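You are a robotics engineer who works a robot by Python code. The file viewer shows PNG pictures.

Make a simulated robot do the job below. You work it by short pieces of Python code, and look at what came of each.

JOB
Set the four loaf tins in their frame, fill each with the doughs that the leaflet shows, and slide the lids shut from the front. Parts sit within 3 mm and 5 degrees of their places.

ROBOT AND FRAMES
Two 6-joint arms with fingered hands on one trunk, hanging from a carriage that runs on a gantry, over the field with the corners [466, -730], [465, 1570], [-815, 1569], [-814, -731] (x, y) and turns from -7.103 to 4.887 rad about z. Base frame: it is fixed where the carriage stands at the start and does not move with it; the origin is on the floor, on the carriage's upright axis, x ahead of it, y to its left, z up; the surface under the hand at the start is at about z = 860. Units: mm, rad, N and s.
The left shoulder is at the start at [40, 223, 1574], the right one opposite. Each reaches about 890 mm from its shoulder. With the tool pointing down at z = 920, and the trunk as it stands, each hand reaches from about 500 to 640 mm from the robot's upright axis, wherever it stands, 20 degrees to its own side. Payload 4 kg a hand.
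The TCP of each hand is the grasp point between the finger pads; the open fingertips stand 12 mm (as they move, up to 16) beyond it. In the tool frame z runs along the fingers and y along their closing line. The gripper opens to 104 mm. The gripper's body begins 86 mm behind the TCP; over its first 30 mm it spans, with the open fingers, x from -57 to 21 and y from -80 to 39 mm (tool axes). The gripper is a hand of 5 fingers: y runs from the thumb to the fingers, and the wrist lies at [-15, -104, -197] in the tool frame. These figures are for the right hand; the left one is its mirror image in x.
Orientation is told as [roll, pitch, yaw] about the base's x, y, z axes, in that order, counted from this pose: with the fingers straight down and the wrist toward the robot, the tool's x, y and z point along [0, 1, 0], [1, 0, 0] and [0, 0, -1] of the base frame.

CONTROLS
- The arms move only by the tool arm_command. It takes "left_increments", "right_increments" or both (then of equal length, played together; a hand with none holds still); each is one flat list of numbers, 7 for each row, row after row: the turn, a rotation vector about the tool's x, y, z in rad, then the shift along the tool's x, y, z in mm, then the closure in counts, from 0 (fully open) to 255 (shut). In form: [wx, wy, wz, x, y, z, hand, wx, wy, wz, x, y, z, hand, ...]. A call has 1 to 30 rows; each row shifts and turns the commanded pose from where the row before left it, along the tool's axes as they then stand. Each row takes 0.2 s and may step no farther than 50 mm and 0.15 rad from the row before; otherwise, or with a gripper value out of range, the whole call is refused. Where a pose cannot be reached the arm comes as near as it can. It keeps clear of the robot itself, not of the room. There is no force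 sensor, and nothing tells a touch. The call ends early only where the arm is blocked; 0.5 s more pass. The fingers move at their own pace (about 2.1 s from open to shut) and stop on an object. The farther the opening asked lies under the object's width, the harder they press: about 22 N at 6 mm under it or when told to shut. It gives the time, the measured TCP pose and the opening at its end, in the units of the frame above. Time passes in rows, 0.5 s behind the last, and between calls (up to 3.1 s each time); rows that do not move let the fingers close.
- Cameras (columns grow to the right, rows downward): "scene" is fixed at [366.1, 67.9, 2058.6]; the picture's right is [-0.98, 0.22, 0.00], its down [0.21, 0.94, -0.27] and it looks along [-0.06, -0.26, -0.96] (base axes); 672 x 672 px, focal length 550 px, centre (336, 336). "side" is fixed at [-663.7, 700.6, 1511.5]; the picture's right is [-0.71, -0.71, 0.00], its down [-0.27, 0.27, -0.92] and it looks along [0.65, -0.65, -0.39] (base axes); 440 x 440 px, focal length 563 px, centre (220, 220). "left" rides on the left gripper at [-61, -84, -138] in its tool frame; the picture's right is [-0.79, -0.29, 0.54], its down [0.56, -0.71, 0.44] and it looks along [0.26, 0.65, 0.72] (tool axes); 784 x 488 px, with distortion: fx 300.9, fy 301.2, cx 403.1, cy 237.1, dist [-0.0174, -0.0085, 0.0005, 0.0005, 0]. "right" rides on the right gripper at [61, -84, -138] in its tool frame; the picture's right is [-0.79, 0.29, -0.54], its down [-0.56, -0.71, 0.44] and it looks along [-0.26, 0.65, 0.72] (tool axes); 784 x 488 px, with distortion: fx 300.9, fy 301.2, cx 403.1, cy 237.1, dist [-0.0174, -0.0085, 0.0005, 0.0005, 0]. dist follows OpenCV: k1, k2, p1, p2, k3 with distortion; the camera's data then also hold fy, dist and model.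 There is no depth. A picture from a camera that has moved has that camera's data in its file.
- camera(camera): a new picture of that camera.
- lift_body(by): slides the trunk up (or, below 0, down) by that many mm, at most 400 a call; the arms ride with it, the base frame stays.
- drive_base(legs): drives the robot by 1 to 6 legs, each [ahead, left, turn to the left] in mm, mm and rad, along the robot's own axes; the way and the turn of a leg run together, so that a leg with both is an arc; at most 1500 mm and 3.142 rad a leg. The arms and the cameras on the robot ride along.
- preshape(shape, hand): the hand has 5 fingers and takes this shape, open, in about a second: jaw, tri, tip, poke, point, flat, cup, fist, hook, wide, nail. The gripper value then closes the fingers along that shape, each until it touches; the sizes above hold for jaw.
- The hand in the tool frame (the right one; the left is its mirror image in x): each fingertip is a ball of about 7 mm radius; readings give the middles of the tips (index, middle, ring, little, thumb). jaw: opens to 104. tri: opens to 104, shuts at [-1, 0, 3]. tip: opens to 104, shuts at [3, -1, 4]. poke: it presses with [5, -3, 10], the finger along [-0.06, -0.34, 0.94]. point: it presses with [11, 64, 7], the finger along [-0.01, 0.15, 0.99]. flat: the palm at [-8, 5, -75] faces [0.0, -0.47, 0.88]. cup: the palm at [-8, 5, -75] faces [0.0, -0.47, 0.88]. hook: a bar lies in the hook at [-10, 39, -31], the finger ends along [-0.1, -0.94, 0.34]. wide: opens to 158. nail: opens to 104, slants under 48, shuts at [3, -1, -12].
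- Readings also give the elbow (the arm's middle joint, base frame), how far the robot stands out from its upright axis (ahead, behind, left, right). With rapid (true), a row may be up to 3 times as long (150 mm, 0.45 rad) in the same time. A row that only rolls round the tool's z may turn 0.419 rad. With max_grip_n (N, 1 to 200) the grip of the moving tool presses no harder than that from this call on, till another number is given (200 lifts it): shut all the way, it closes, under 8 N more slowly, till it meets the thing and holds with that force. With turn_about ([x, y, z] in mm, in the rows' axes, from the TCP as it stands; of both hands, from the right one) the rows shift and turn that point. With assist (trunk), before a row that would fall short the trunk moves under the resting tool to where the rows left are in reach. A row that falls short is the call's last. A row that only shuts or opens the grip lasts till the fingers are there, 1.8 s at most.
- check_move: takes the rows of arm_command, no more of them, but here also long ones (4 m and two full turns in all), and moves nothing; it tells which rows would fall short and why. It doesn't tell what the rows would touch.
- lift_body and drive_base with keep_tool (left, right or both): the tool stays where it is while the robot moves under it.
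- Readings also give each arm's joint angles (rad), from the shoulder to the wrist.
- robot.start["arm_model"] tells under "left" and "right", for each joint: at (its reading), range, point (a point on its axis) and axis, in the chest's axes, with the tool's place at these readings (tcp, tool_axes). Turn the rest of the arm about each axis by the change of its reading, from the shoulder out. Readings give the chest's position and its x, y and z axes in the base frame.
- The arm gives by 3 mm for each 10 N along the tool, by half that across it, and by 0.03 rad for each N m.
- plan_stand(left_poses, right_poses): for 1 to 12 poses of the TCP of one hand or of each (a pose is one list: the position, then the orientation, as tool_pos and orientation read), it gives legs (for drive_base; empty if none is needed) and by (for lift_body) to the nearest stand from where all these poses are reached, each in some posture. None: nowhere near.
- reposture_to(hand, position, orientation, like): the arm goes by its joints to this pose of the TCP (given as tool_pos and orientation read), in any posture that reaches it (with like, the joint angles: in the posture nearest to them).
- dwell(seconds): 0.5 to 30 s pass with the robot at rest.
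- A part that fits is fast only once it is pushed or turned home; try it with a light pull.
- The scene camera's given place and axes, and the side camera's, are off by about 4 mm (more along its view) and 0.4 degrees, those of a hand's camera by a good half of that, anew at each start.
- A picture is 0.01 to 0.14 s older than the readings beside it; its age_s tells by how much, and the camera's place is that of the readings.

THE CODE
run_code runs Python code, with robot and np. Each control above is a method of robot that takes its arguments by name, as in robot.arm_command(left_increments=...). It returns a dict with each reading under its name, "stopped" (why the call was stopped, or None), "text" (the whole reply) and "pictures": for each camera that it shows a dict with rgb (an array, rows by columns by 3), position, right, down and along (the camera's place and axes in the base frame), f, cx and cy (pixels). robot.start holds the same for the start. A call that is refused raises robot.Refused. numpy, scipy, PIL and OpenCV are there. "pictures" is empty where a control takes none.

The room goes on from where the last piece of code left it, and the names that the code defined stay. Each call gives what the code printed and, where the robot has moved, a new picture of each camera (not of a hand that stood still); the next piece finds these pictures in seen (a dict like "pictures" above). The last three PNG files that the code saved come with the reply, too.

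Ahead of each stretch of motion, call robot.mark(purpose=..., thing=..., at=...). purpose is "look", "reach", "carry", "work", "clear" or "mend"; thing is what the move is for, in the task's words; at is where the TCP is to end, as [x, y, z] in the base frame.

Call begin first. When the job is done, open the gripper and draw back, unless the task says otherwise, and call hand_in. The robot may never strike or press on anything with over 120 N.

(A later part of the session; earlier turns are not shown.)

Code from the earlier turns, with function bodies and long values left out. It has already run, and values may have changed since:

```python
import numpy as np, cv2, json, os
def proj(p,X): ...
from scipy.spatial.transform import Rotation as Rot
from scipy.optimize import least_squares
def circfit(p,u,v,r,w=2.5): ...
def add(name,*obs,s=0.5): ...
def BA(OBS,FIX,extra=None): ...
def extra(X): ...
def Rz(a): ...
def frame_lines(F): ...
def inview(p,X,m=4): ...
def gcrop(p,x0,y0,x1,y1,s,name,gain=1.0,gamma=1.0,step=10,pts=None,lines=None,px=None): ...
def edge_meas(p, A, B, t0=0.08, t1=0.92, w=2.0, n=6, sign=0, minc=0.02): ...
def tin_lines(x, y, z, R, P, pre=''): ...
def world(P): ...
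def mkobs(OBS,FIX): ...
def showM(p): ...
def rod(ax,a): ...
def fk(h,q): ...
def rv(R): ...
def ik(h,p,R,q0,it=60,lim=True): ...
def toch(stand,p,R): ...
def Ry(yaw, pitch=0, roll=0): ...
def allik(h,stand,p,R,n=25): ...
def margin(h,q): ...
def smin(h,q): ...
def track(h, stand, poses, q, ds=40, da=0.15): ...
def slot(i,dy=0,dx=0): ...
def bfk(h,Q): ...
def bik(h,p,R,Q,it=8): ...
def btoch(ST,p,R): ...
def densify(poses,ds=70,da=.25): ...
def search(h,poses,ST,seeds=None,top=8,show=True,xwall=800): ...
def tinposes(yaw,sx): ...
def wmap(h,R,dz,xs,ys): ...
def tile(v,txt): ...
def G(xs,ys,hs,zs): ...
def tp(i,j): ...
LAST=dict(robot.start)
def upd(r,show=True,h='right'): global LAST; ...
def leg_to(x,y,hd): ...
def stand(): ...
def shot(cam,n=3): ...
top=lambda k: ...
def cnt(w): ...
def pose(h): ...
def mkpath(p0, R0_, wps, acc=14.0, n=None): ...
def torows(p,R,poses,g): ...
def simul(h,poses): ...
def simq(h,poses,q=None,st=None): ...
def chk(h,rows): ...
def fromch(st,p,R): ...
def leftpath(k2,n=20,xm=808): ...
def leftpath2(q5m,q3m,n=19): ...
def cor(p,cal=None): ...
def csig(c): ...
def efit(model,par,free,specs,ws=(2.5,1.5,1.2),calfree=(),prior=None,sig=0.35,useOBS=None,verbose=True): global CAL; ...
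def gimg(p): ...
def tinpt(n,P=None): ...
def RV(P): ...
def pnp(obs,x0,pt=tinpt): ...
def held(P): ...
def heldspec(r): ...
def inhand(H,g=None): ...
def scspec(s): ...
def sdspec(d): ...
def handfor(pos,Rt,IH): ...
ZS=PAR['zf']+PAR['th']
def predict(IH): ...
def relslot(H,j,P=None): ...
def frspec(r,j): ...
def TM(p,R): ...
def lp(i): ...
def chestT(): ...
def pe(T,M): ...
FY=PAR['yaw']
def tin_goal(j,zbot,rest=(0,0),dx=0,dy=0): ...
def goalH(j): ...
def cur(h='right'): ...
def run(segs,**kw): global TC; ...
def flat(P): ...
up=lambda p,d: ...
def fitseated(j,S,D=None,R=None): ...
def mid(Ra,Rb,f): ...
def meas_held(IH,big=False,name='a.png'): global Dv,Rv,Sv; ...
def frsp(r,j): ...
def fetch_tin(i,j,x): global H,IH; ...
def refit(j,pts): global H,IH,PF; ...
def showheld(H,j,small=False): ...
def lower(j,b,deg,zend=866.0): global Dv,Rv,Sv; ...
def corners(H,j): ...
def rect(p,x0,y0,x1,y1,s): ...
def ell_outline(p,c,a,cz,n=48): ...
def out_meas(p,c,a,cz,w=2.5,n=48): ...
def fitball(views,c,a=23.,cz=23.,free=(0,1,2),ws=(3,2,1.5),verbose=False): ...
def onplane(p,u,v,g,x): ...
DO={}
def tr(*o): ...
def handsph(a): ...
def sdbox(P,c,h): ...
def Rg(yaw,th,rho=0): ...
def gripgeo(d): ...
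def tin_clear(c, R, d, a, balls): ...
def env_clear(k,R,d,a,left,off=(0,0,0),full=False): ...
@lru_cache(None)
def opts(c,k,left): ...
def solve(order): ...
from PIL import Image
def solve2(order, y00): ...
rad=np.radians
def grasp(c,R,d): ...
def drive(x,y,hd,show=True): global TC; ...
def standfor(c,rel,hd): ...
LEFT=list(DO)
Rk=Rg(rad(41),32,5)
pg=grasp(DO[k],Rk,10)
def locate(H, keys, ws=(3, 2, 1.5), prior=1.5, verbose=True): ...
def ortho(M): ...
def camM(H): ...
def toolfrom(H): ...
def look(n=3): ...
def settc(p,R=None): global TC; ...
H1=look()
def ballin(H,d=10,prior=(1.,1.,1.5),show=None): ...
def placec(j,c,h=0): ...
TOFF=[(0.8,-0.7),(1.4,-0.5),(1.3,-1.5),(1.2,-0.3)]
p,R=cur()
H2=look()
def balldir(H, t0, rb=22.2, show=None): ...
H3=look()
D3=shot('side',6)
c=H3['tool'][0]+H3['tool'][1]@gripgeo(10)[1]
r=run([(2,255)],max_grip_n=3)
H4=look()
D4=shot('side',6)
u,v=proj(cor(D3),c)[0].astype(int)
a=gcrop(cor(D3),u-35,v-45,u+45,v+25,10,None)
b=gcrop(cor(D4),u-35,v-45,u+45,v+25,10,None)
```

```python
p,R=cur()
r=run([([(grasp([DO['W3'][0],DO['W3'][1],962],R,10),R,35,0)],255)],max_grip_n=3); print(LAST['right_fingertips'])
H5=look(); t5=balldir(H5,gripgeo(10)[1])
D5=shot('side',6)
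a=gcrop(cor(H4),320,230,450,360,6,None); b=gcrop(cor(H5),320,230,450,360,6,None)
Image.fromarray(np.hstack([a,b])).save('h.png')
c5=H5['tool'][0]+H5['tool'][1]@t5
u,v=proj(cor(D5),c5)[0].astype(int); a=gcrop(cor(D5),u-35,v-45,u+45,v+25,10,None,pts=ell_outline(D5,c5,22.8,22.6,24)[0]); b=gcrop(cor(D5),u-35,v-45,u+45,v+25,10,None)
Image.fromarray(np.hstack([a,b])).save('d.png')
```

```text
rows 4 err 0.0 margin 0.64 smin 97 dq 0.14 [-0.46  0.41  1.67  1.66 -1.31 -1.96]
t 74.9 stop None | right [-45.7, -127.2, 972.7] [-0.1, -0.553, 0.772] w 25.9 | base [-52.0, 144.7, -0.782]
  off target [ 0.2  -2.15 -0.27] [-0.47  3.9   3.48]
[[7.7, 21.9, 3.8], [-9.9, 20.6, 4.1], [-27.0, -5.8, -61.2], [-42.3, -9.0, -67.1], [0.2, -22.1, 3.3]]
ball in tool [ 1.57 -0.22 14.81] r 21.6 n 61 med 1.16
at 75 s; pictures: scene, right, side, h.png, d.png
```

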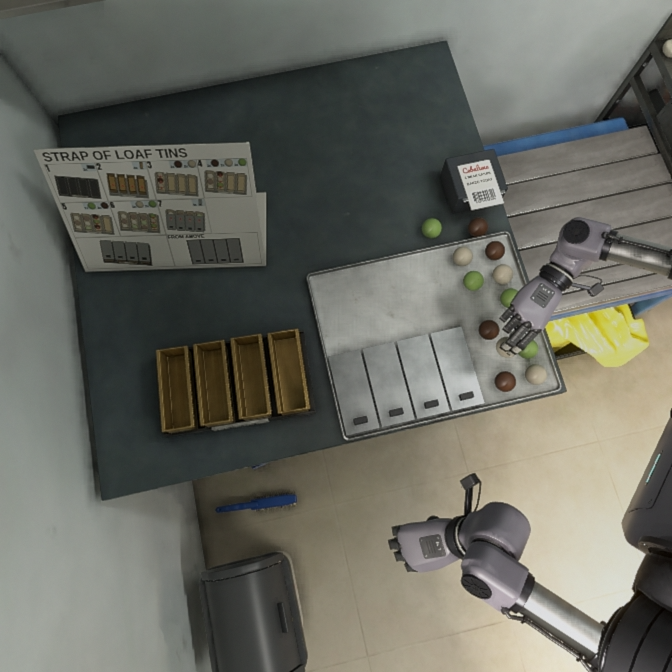

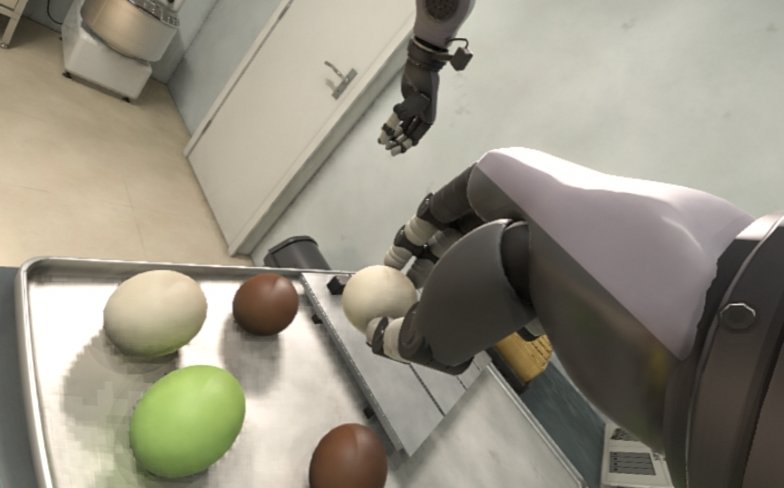

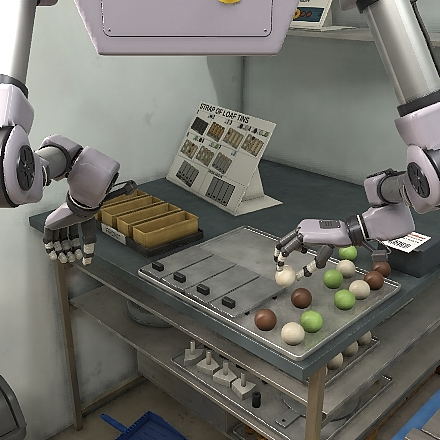

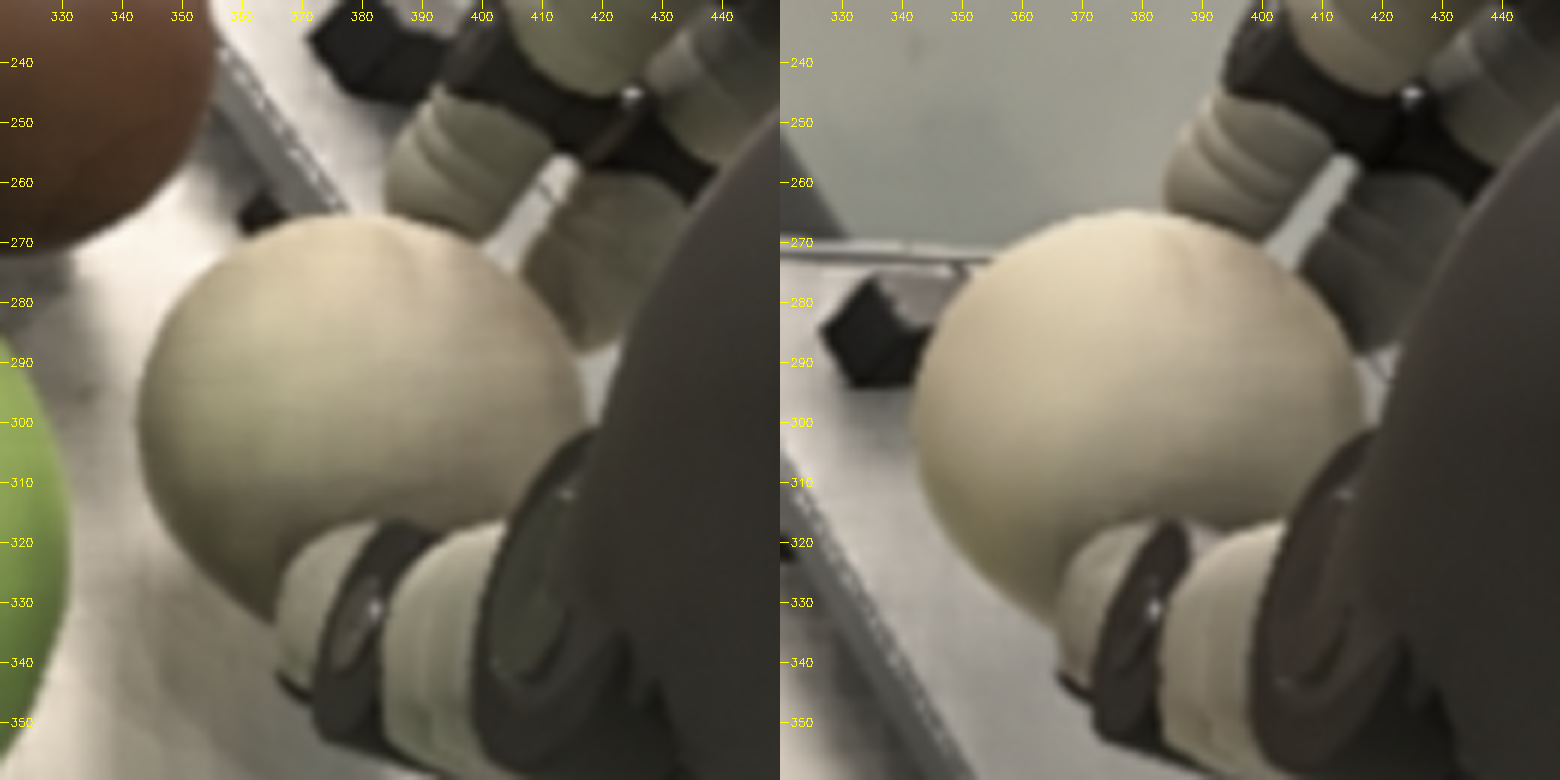

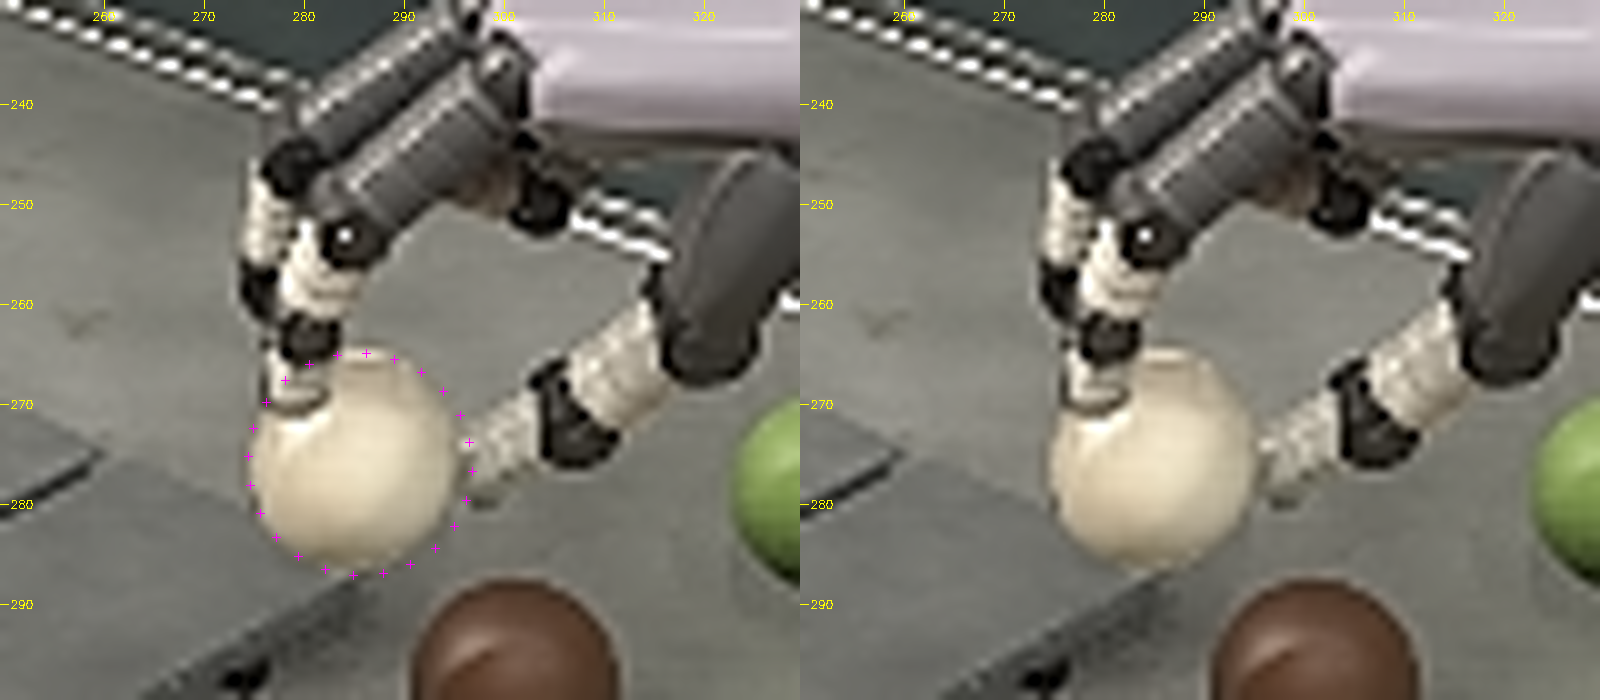

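```python
def yawof(R,th,rho): Q=R@Rg(0,th,rho).T; return np.arctan2(Q[1,0],Q[0,0])
def carry_to(c,t,yaw,th,rho,H=None):
    # drive so that the point t of the tool comes over c, the tool at this yaw
    p,R=(H['tool'] if H else cur()); R=cur()[1]; s=stand(); b=p+R@t
    rel=Rz(-s[2])@(b-[s[0],s[1],0]); dy=(yaw-yawof(R,th,rho)+np.pi)%(2*np.pi)-np.pi
    st=standfor(c,rel,s[2]+dy); assert st[0]<464,st
    return drive(*st)
carry_to(placec(0,'F'),t5,np.pi/2+FY,32,5,H5)
print(LAST['right_fingertips'])
H=look(); t=balldir(H,gripgeo(10)[1])
def tinE(j): 
    xy=slot(j,TOFF[j][1],TOFF[j][0]); return flat(dict(x=xy[0],y=xy[1],z=ZS,rz=FY))
L=[v for j in (0,1) for k_,v in tinE(j).items() if k_[:2] in('fo','fi','eo','ei')]
gcrop(cor(H),150,150,650,488,3,'h.png',lines=L,step=20)
print('ball',H['tool'][0]+H['tool'][1]@t,'place',placec(0,'F'))
```

```text
t 78.2 stop None stand [ 460.7    33.4     0.01 1574.2 ] aim [459.91  32.55   0.  ] meas-cmd [ 1.79 -0.51 -1.27] [-0.12  1.53  2.01]
[[7.7, 21.9, 3.8], [-9.9, 20.6, 4.1], [-27.0, -5.8, -61.2], [-42.3, -9.0, -67.1], [0.2, -22.1, 3.3]]
ball in tool [ 1.47 -0.4  14.87] r 21.69 n 64 med 0.99
ball [ 660.83 -142.79  959.13] place [ 657.04 -145.1   885.69]
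at 78 s; pictures: scene, right, left, side, h.png
```

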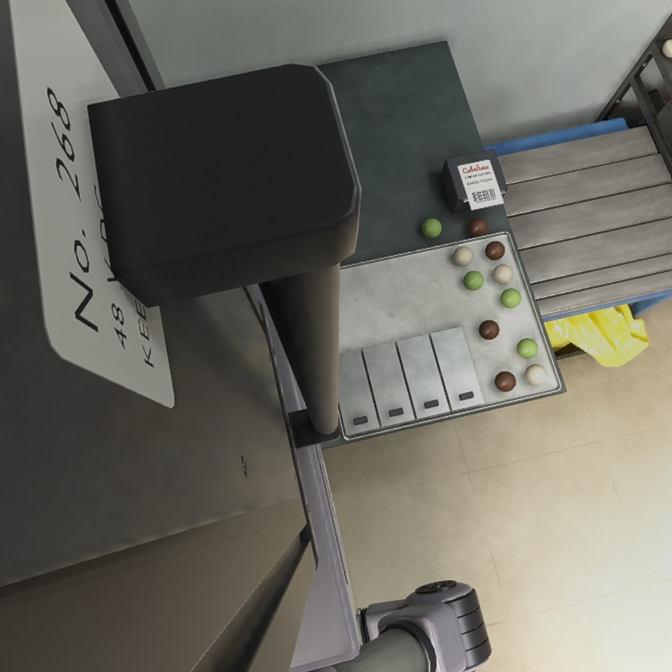

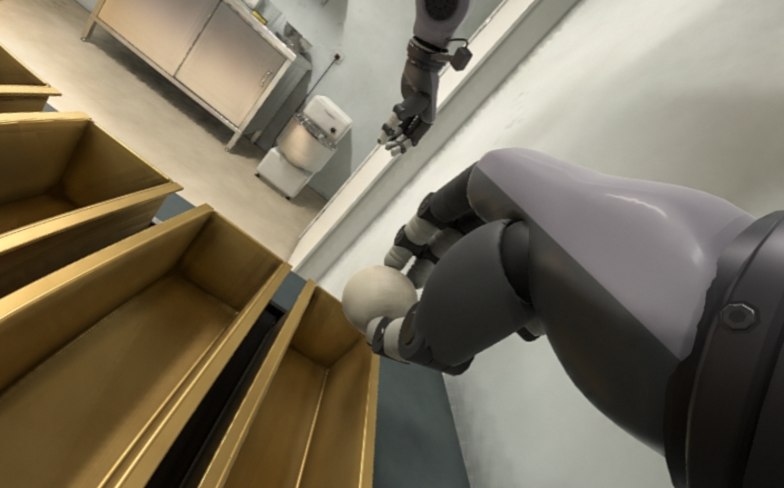

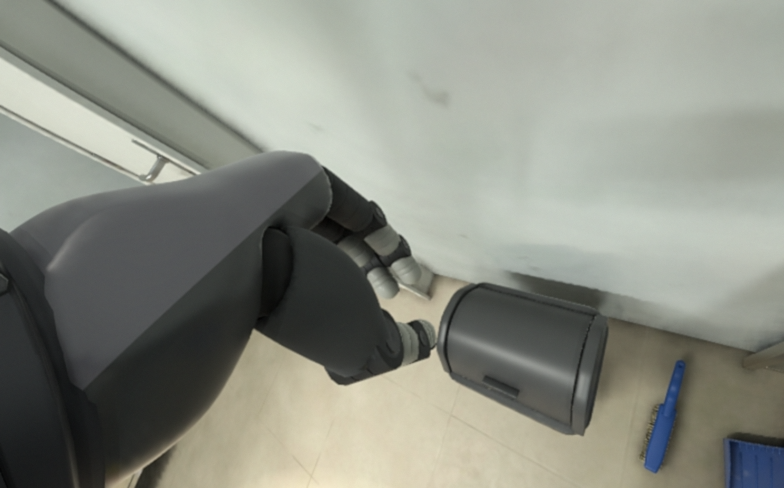

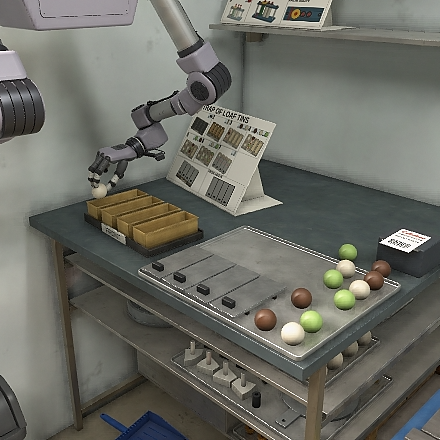

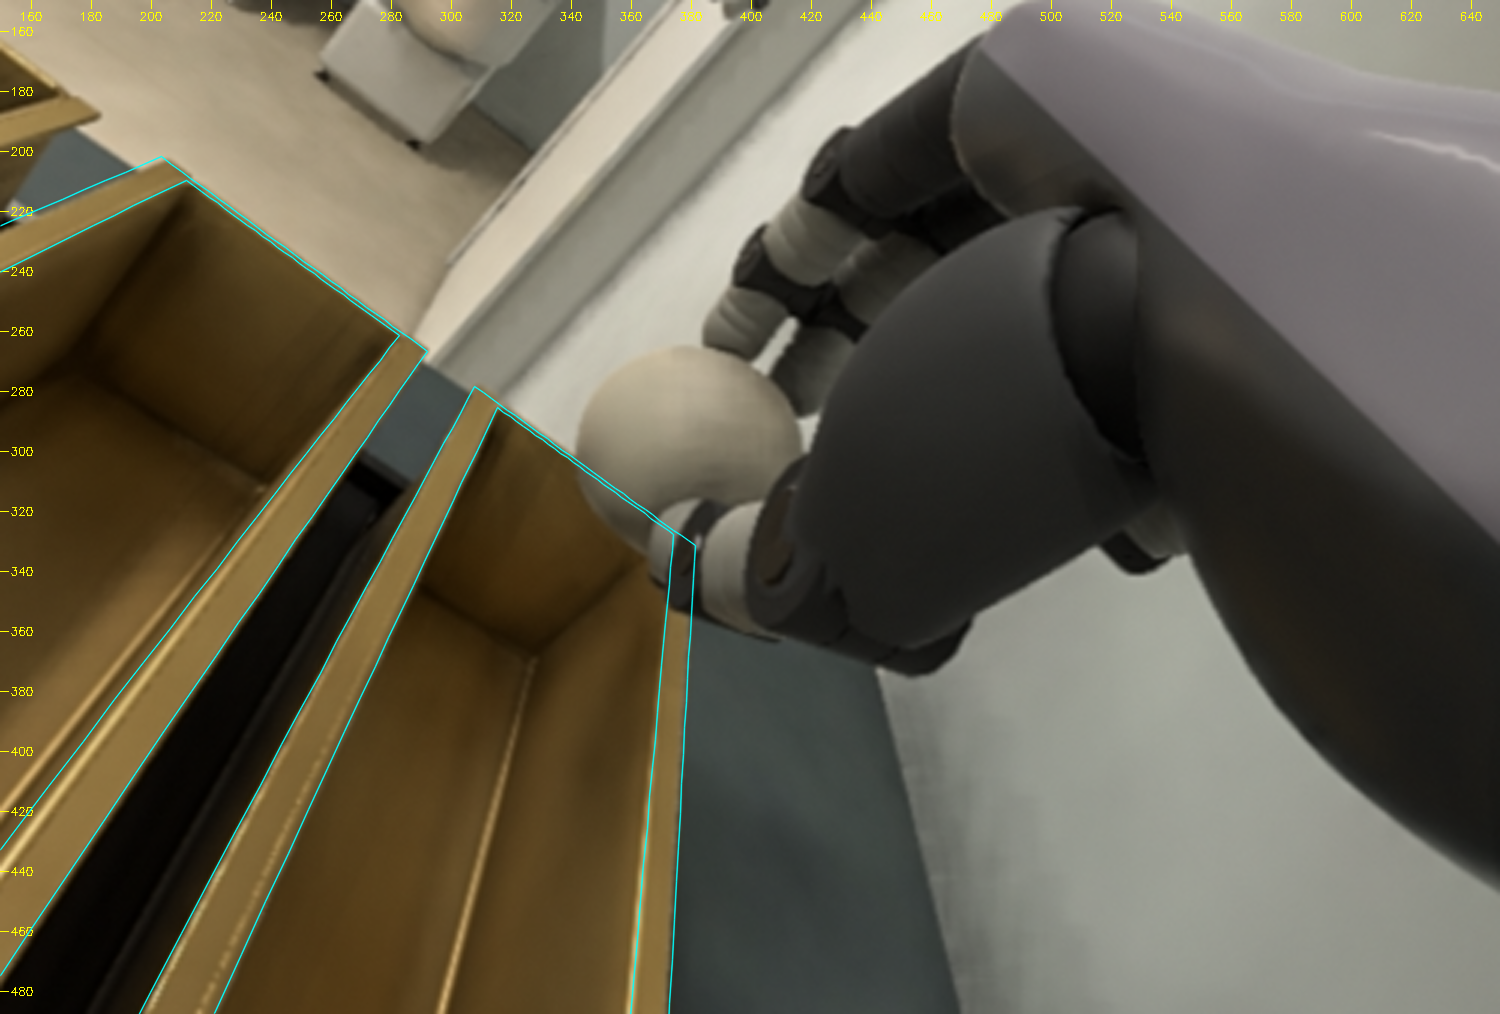

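```python
def tinloc(H,js,verbose=True,show=None):
    # true hand position = reading + delta, from the rims in view
    E0={str(j)+k:v for j in js for k,v in tinE(j).items() if k[:2] in('fo','fi','eo')}
    model=lambda P:{k:(a-[P['x'],P['y'],P['z']],b-[P['x'],P['y'],P['z']]) for k,(a,b) in E0.items()}
    P=efit(model,dict(x=0.,y=0.,z=0.),['x','y','z'],[(H,k) for k in E0],ws=(3,2,1.5),prior=dict(x=(0,.25),y=(0,.25),z=(0,.25)),sig=.7,verbose=False)
    d=np.array([P['x'],P['y'],P['z']])
    if verbose: print('tin delta',d,'n',len(efit.r),'med',np.median(abs(efit.r)).round(2))
    if show: gcrop(cor(H),100,100,700,488,2,show,lines=list(model(P).values()),step=20)
    return d
dl=tinloc(H,(0,1))
def put(j,c,t,H,dl,R,h=2.,wopen=44.5,zup=965,dry=False,back=22):
    settc(H['tool'][0]+dl,H['tool'][1]@Rot.from_rotvec(.5*rv(H['tool'][1].T@cur()[1])).as_matrix())
    b=placec(j,c,h); pp=b-R@t; g=cnt(wopen)
    segs=[([(up(pp,58),R,20,8),(up(pp,14),R,20,0),(pp,R,9,0)],255),(1,255),(1,g)]
    r=run(segs,max_grip_n=3,dry=dry)
    if dry: return
    print(LAST['right_fingertips']); 
    q=pp-back*R[:,2]; top=np.r_[q[:2],zup+11]
    robot.mark(purpose='clear',thing='dough',at=top.tolist())
    put.H=look(2)
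    run([([(q,R,14,10),(top,R,35,0)],g)])
RF=Rg(np.pi/2+FY,32,5); RBk=Rg(-np.pi/2+FY,32,5)
put(0,'F',t,H,dl,RF)
print(LAST['right_fingertips'])
H=look(); dl=tinloc(H,(0,1))
x=fitball([H],placec(0,'F')-dl,22.8,22.6,free=(0,1),verbose=True); print('off',Rz(-FY)@(x[:3]+dl-placec(0,'F')))
gcrop(cor(H),150,150,550,488,3,'h.png',pts=ell_outline(H,placec(0,'F')-dl,22.8,22.6,24)[0],step=20)
gcrop(cor(put.H),200,100,600,438,3,'h2.png',pts=ell_outline(put.H,placec(0,'F'),22.8,22.6,24)[0],step=20)
```

```text
tin delta [-0.15  0.03  0.09] n 35 med 0.47
rows 8 err 0.0 margin 0.64 smin 90 dq 0.09 [-0.3   0.32  1.29  1.62 -1.37 -2.19]
t 81.5 stop None | right [656.1, -154.0, 902.6] [-0.102, -0.555, 1.556] w 44.1 | base [463.3, 34.0, 0.012]
  off target [-0.76 -1.35  2.01] [-1.12  0.7   1.22]
[[8.0, 29.3, 4.4], [-9.7, 28.6, 4.3], [-26.1, -7.1, -56.6], [-41.6, -10.2, -61.7], [0.2, -30.1, 3.1]]
rows 5 err 0.0 margin 0.64 smin 93 dq 0.13 [-0.48  0.46  1.67  1.72 -1.29 -1.98]
t 82.9 stop None | right [653.4, -163.8, 976.8] [-0.1, -0.555, 1.556] w 44.1 | base [463.3, 34.0, 0.012]
  off target [-1.02  0.36  0.8 ] [-1.09  2.4   2.27]
[[8.0, 29.3, 4.4], [-9.7, 28.6, 4.3], [-26.1, -7.1, -56.6], [-41.6, -10.2, -61.7], [0.2, -30.1, 3.1]]
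tin delta [-0.6  -0.18 -0.3 ] n 40 med 0.45
[ 659.98 -141.59  885.99   22.8    22.6 ] n 40 med 1.18
off [2.1  3.49 0.  ]
at 83 s; pictures: scene, right, side, h.png, h2.png
```

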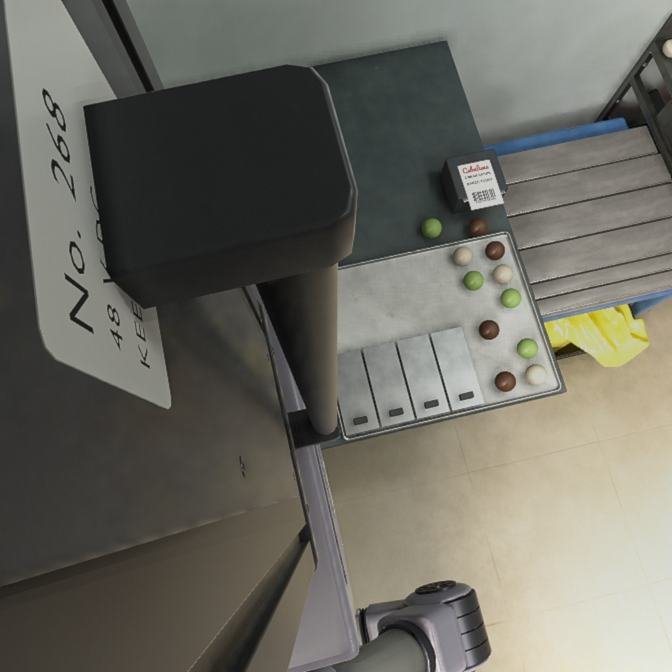

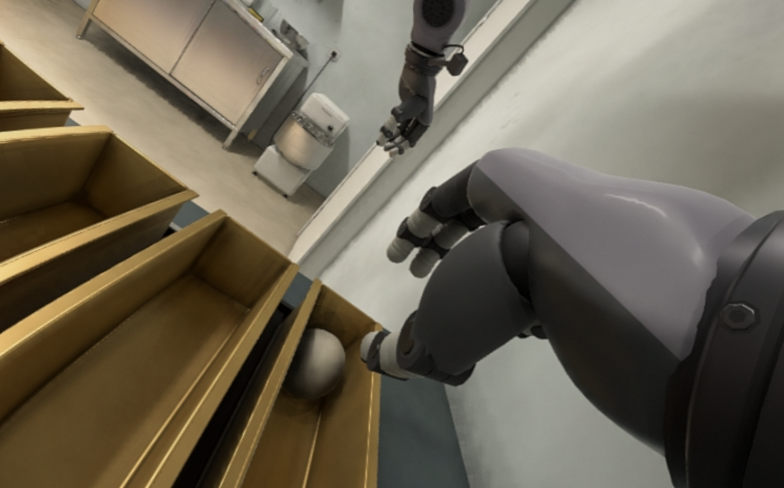

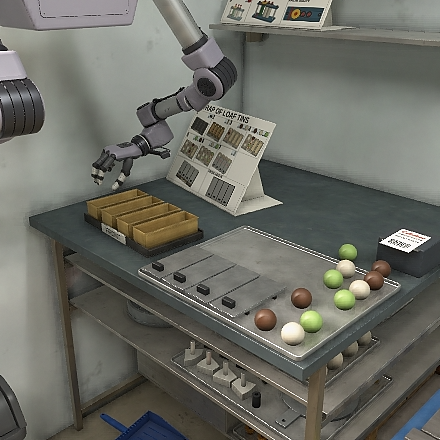

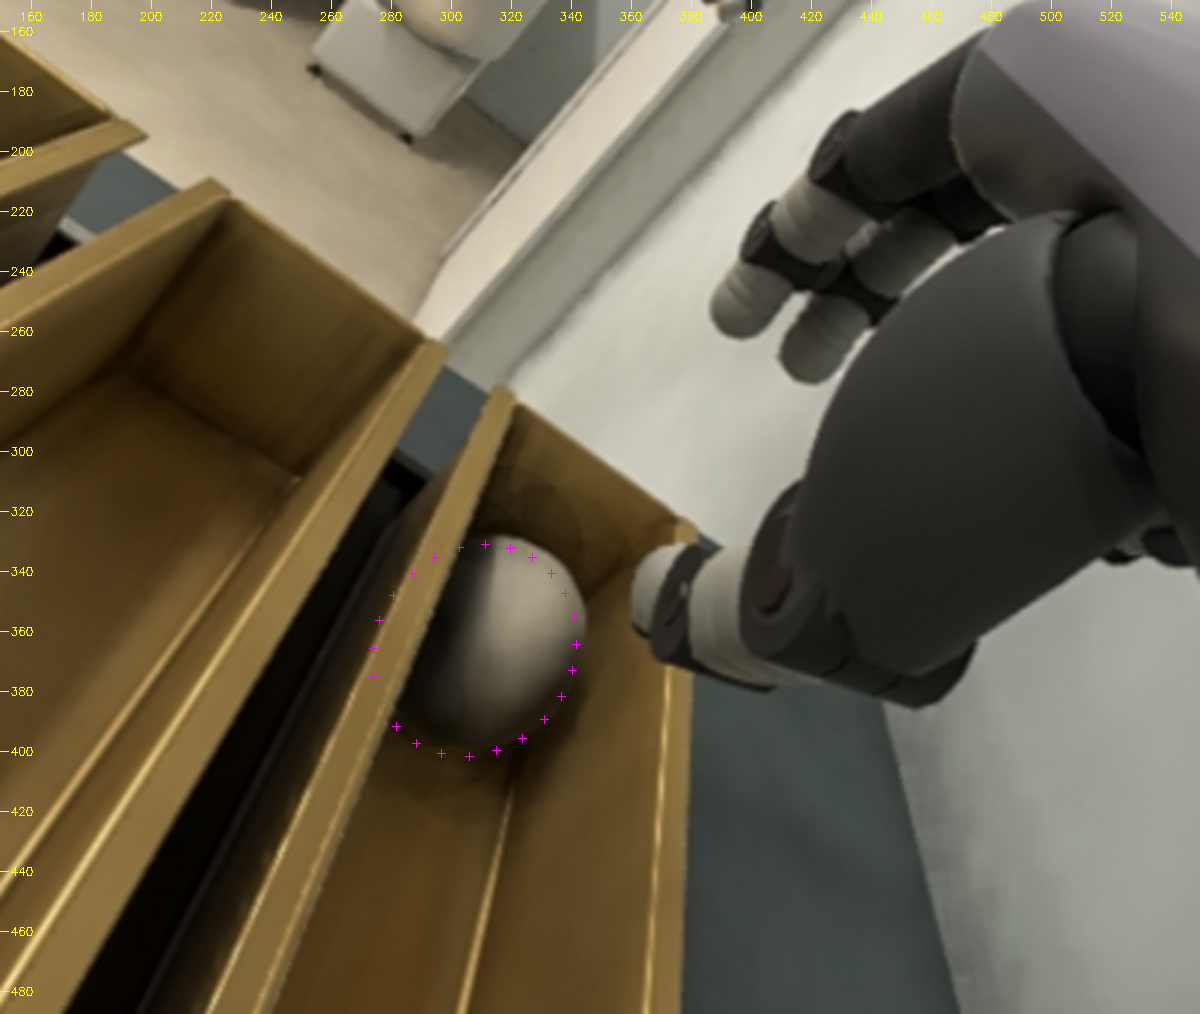

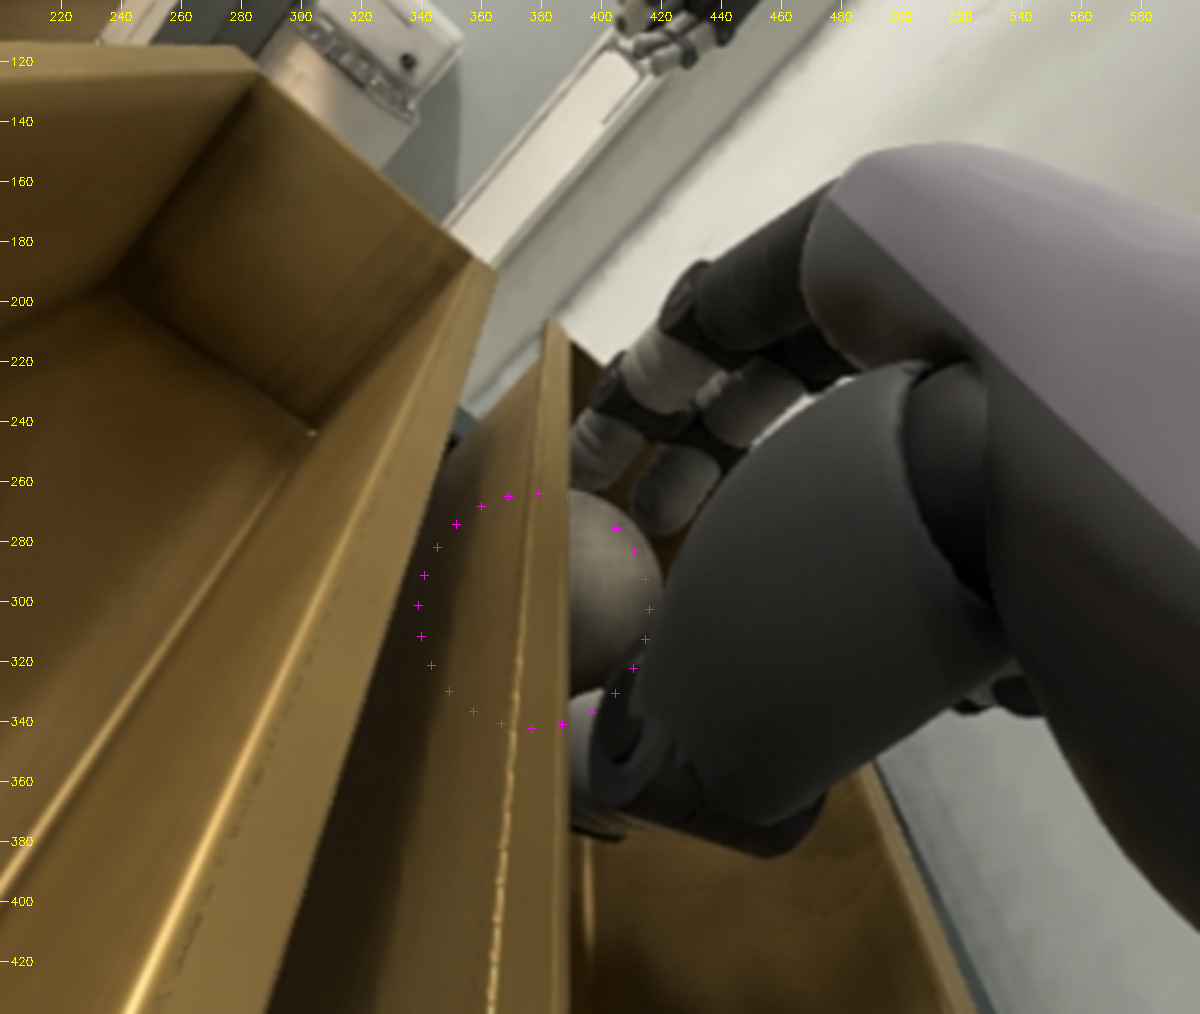

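```python
LEFT.remove('W3')
def relpose(x,y,z,R): return fromch((stand()[0],stand()[1],stand()[2],0),np.array([x,y,z],float),R)
def reach(k,yaw,th,rho,d,rel,relyaw,via=None,name='dough',pre=20,dry=False,wv=49):
    global Rk,pg
    Rk=Rg(rad(yaw),th,rho); pg=grasp(DO[k],Rk,d)
    print('clear',[round(env_clear(k,Rk,d,31.6,LEFT,off=-s*Rk[:,2])[0],1) for s in (0,10,20,40,70)])
    robot.mark(purpose='reach',thing=name,at=pg.tolist())
    drive(*standfor(DO[k],rel,rad(yaw-relyaw)))
    H=look(1); settc(.5*(H['tool'][0]+pose('right')[0]))
    w=[(*relpose(*v),45,90) for v in (via or [])]
    return run([(w+[(pg-(pre+48)*Rk[:,2],Rk,45,30),(pg-pre*Rk[:,2],Rk,25,0)],cnt(wv))],dry=dry)
VIA=[(390,-330,1000,Ry(0))]
reach('W1',-137,32,5,10,(205,-470),-94,via=VIA,name='white dough')
H=look(); S=shot('scene',6)
def vis(H,keys): return [k for k in keys if inview(cor(H),DO[k][None],30)[0]]
print(vis(H,LEFT)); dl=locate(H,vis(H,LEFT))
gcrop(cor(H),150,100,650,488,3,'h.png',pts=np.vstack([ell_outline(H,DO[k]-dl,22.8,22.6,24)[0] for k in vis(H,LEFT)]),step=20)
x=fitball([S],placec(0,'F'),22.8,22.6,free=(0,1),verbose=True); print('off',Rz(-FY)@(x[:3]-placec(0,'F')))
gcrop(cor(S),140,320,320,445,8,'s.png',gain=1.4,pts=ell_outline(S,placec(0,'F'),22.8,22.6,16)[0])
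```

```text
clear [19.1, 20.7, 22.7, 31.2, 51.9]
t 85.5 stop None stand [ 137.3   119.8    -0.74 1574.1 ] aim [137.53 120.83  -0.75] meas-cmd [-1.03 -1.45  0.3 ] [0.12 3.19 3.38]
rows 28 err 0.0 margin 0.38 smin 72 dq 0.24 [-0.24  0.03  0.97 -1.21 -1.36  2.3 ]
t 92.2 stop None | right [-17.0, -351.2, 909.3] [-0.105, -0.558, -2.332] w 47.3 | base [134.4, 121.9, -0.74]
  off target [ 0.75  0.97 -0.58] [-0.06  2.64  3.53]
['G0', 'B0', 'W1', 'B1', 'G1', 'W2', 'G2']
delta [-0.28 -1.12  1.11] n 245 med 0.54
[ 654.99 -143.15  885.69   22.8    22.6 ] n 39 med 1.69
off [-2.18  1.8   0.  ]
at 92 s; pictures: scene, right, left, side, h.png, s.png
```

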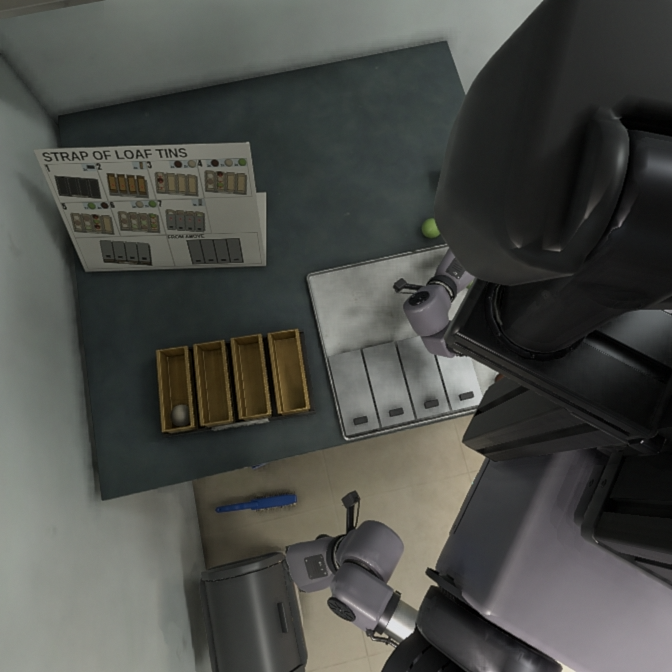

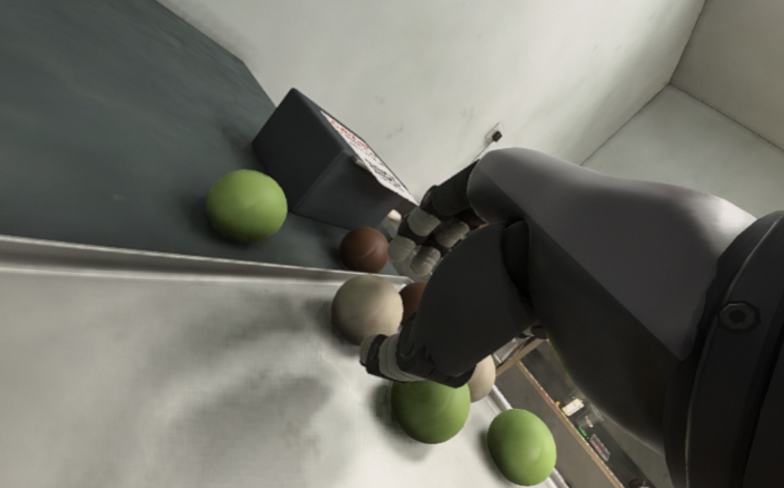

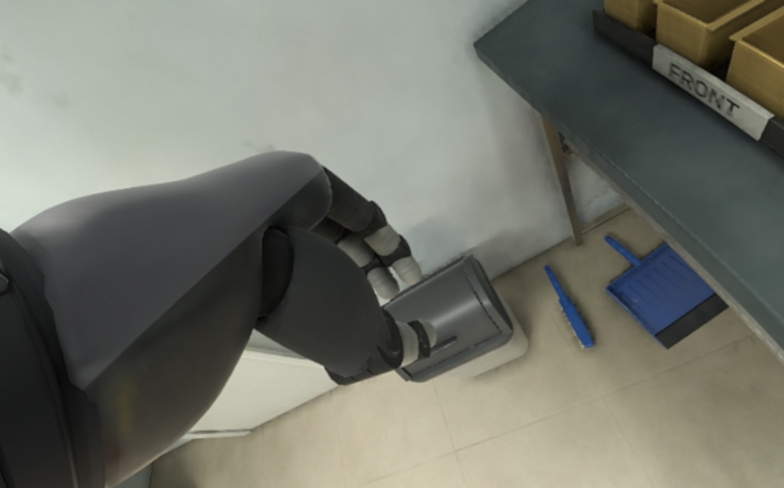

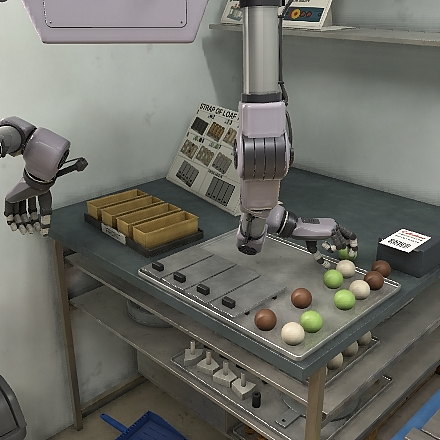

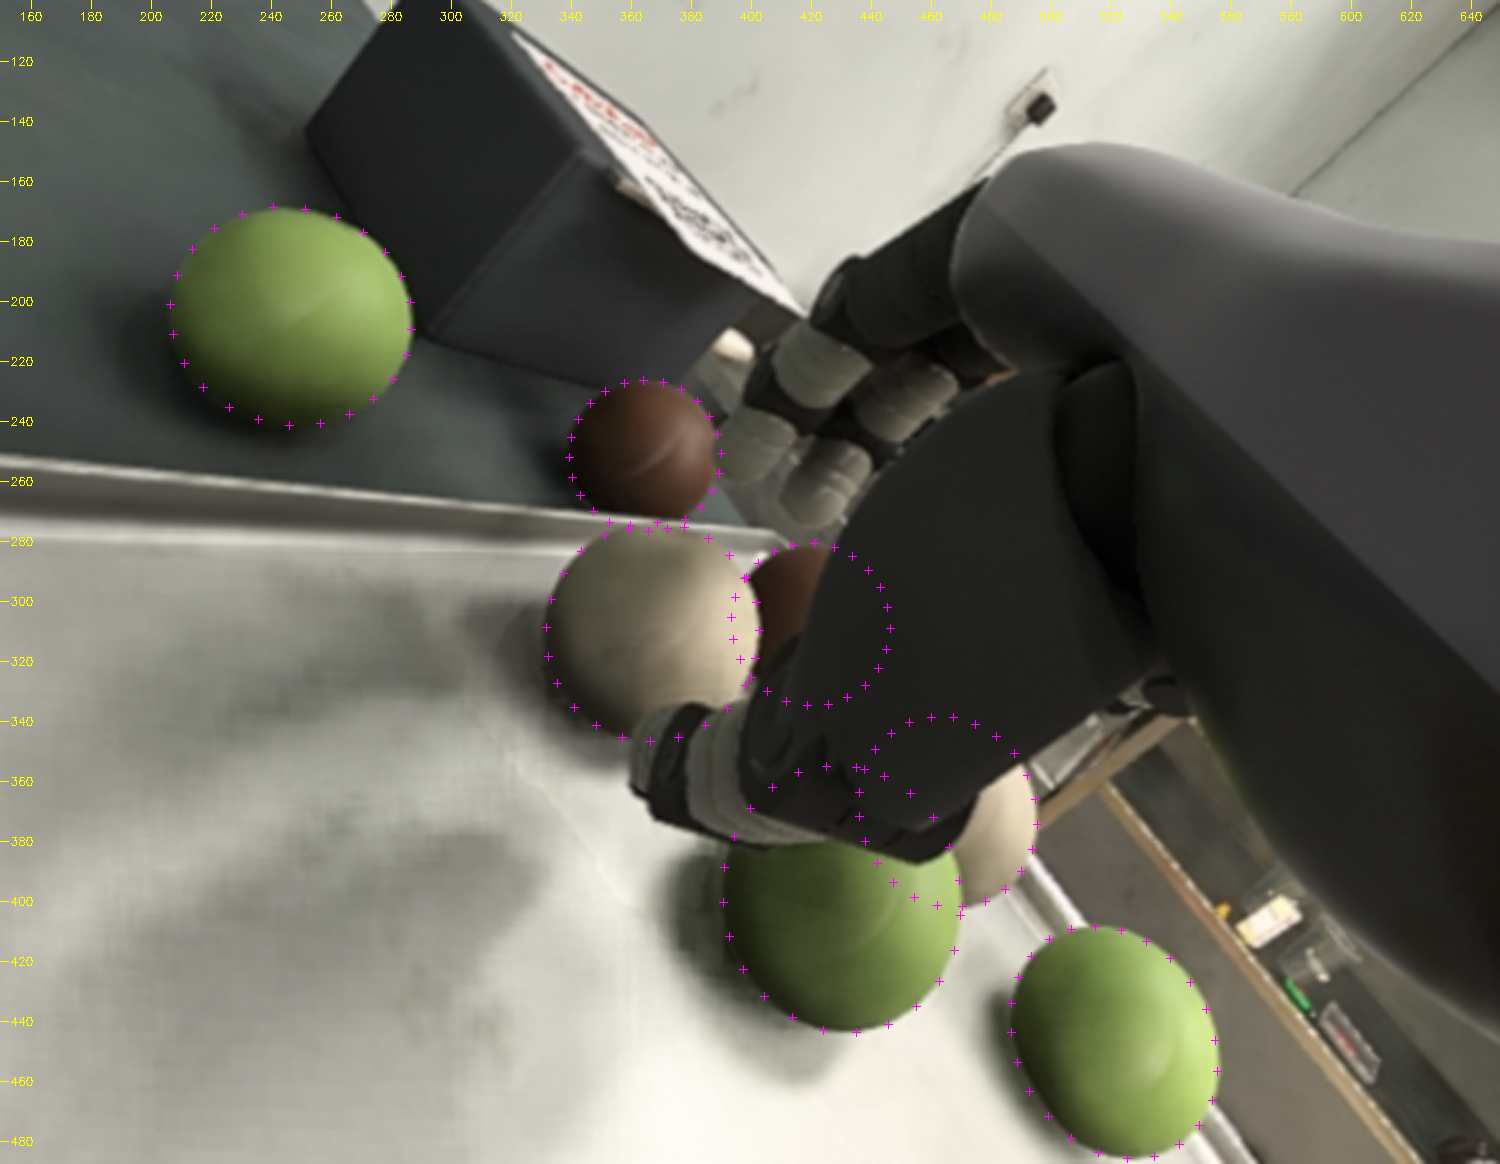

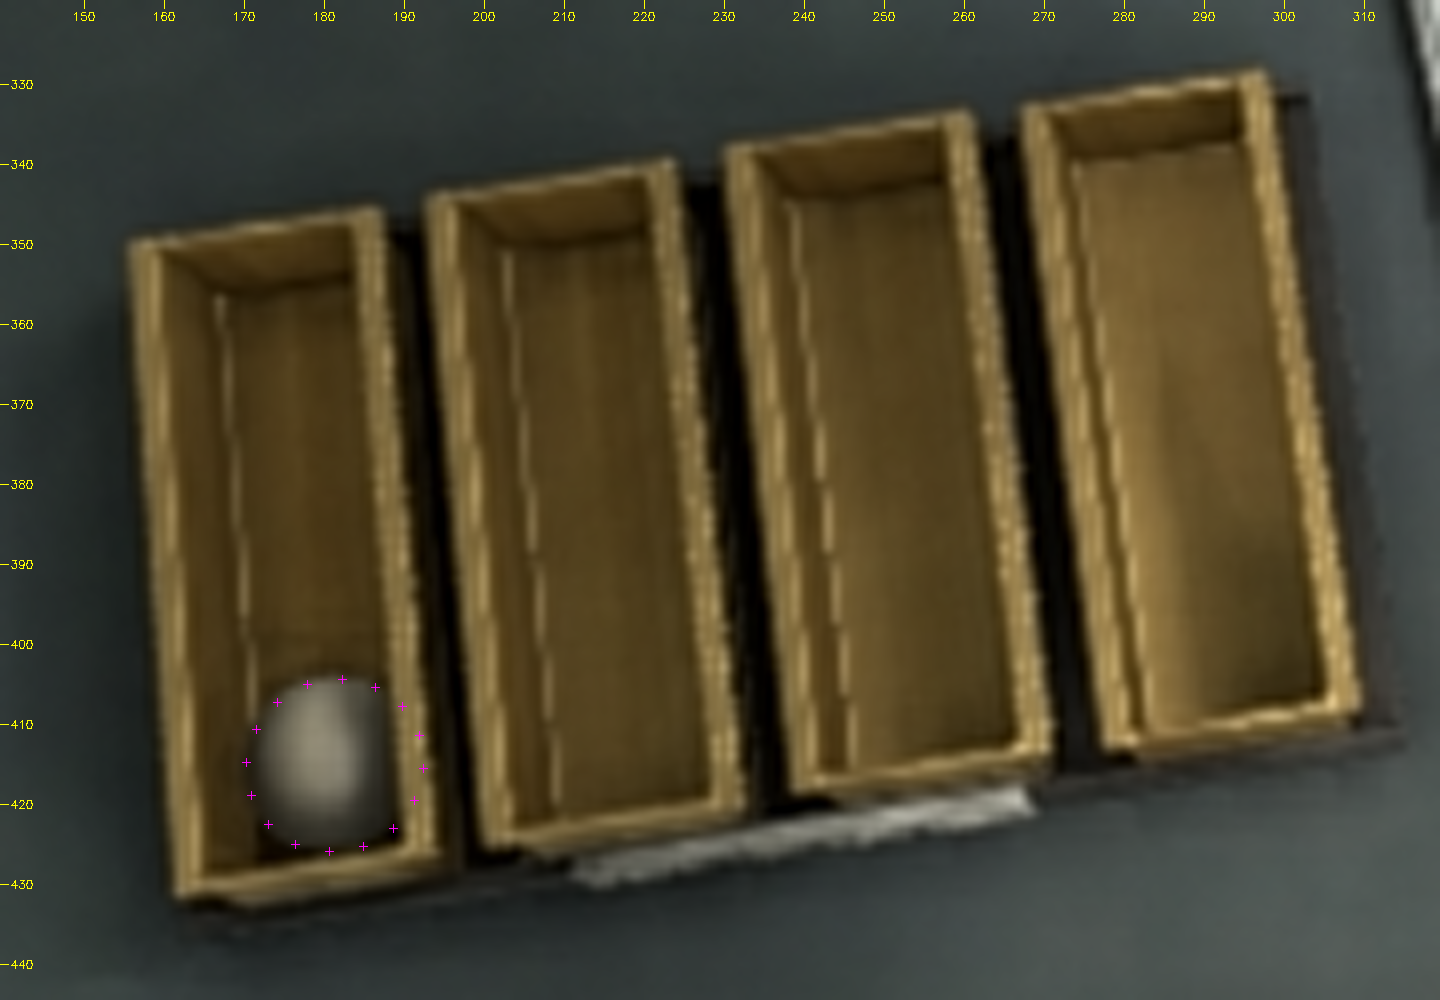

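```python
def take(k,d,H,dl,dest,name,F=3.5,zc=962,wv=49,path=None):
    settc(H['tool'][0]+dl,H['tool'][1]@Rot.from_rotvec(.5*rv(H['tool'][1].T@cur()[1])).as_matrix())
    run([([(pg,Rk,14,0)],cnt(wv)),(1,cnt(wv)),(1,255)],max_grip_n=F); print(LAST['right_fingertips'])
    Ha=look(2); ta=balldir(Ha,gripgeo(d)[1]); a=np.array(LAST['right_fingertips']); assert a[0,1]-a[4,1]>40
    robot.mark(purpose='carry',thing=name,at=np.array(dest).tolist())
    top=grasp([DO[k][0],DO[k][1],zc],Rk,d)
    run([(path or [(up(pg,8),Rk,8,0),(top,Rk,32,0)],255)],max_grip_n=F); print(LAST['right_fingertips'])
    Hb=look(2); tb=balldir(Hb,gripgeo(d)[1])
    Image.fromarray(np.hstack([gcrop(cor(h_),320,230,450,360,5,None) for h_ in (Ha,Hb)])).save('h.png')
    LEFT.remove(k); return Hb,tb
Hb,tb=take('W1',10,H,dl,grasp(placec(0,'B',2),RBk,10),'white dough')
```

```text
rows 5 err 0.0 margin 0.44 smin 89 dq 0.05 [-0.2   0.05  0.86 -1.22 -1.32  2.36]
t 94.2 stop None | right [-25.8, -357.5, 893.1] [-0.105, -0.558, -2.332] w 34.9 | base [134.4, 121.9, -0.74]
  off target [0.71 0.82 0.12] [-0.06  2.64  3.53]
[[8.1, 27.4, 3.7], [-9.9, 24.0, 3.7], [-26.1, -7.1, -56.6], [-41.6, -10.2, -61.7], [0.6, -25.1, 3.0]]
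ball in tool [ 0.35  0.7  13.8 ] r 22.22 n 59 med 0.69
rows 5 err 0.0 margin 0.45 smin 94 dq 0.15 [-0.37  0.06  1.32 -1.15 -1.43  2.09]
t 95.6 stop None | right [-27.2, -356.6, 971.5] [-0.106, -0.555, -2.331] w 33.6 | base [134.4, 121.9, -0.74]
  off target [-0.69  1.72 -1.47] [2.69 1.18 4.01]
[[7.5, 25.5, 3.6], [-10.8, 22.7, 4.4], [-27.1, -6.2, -61.8], [-42.9, -9.1, -67.1], [0.2, -22.0, 3.4]]
ball in tool [ 0.22  0.71 13.74] r 22.11 n 62 med 0.63
at 96 s; pictures: scene, right, side, h.png
```

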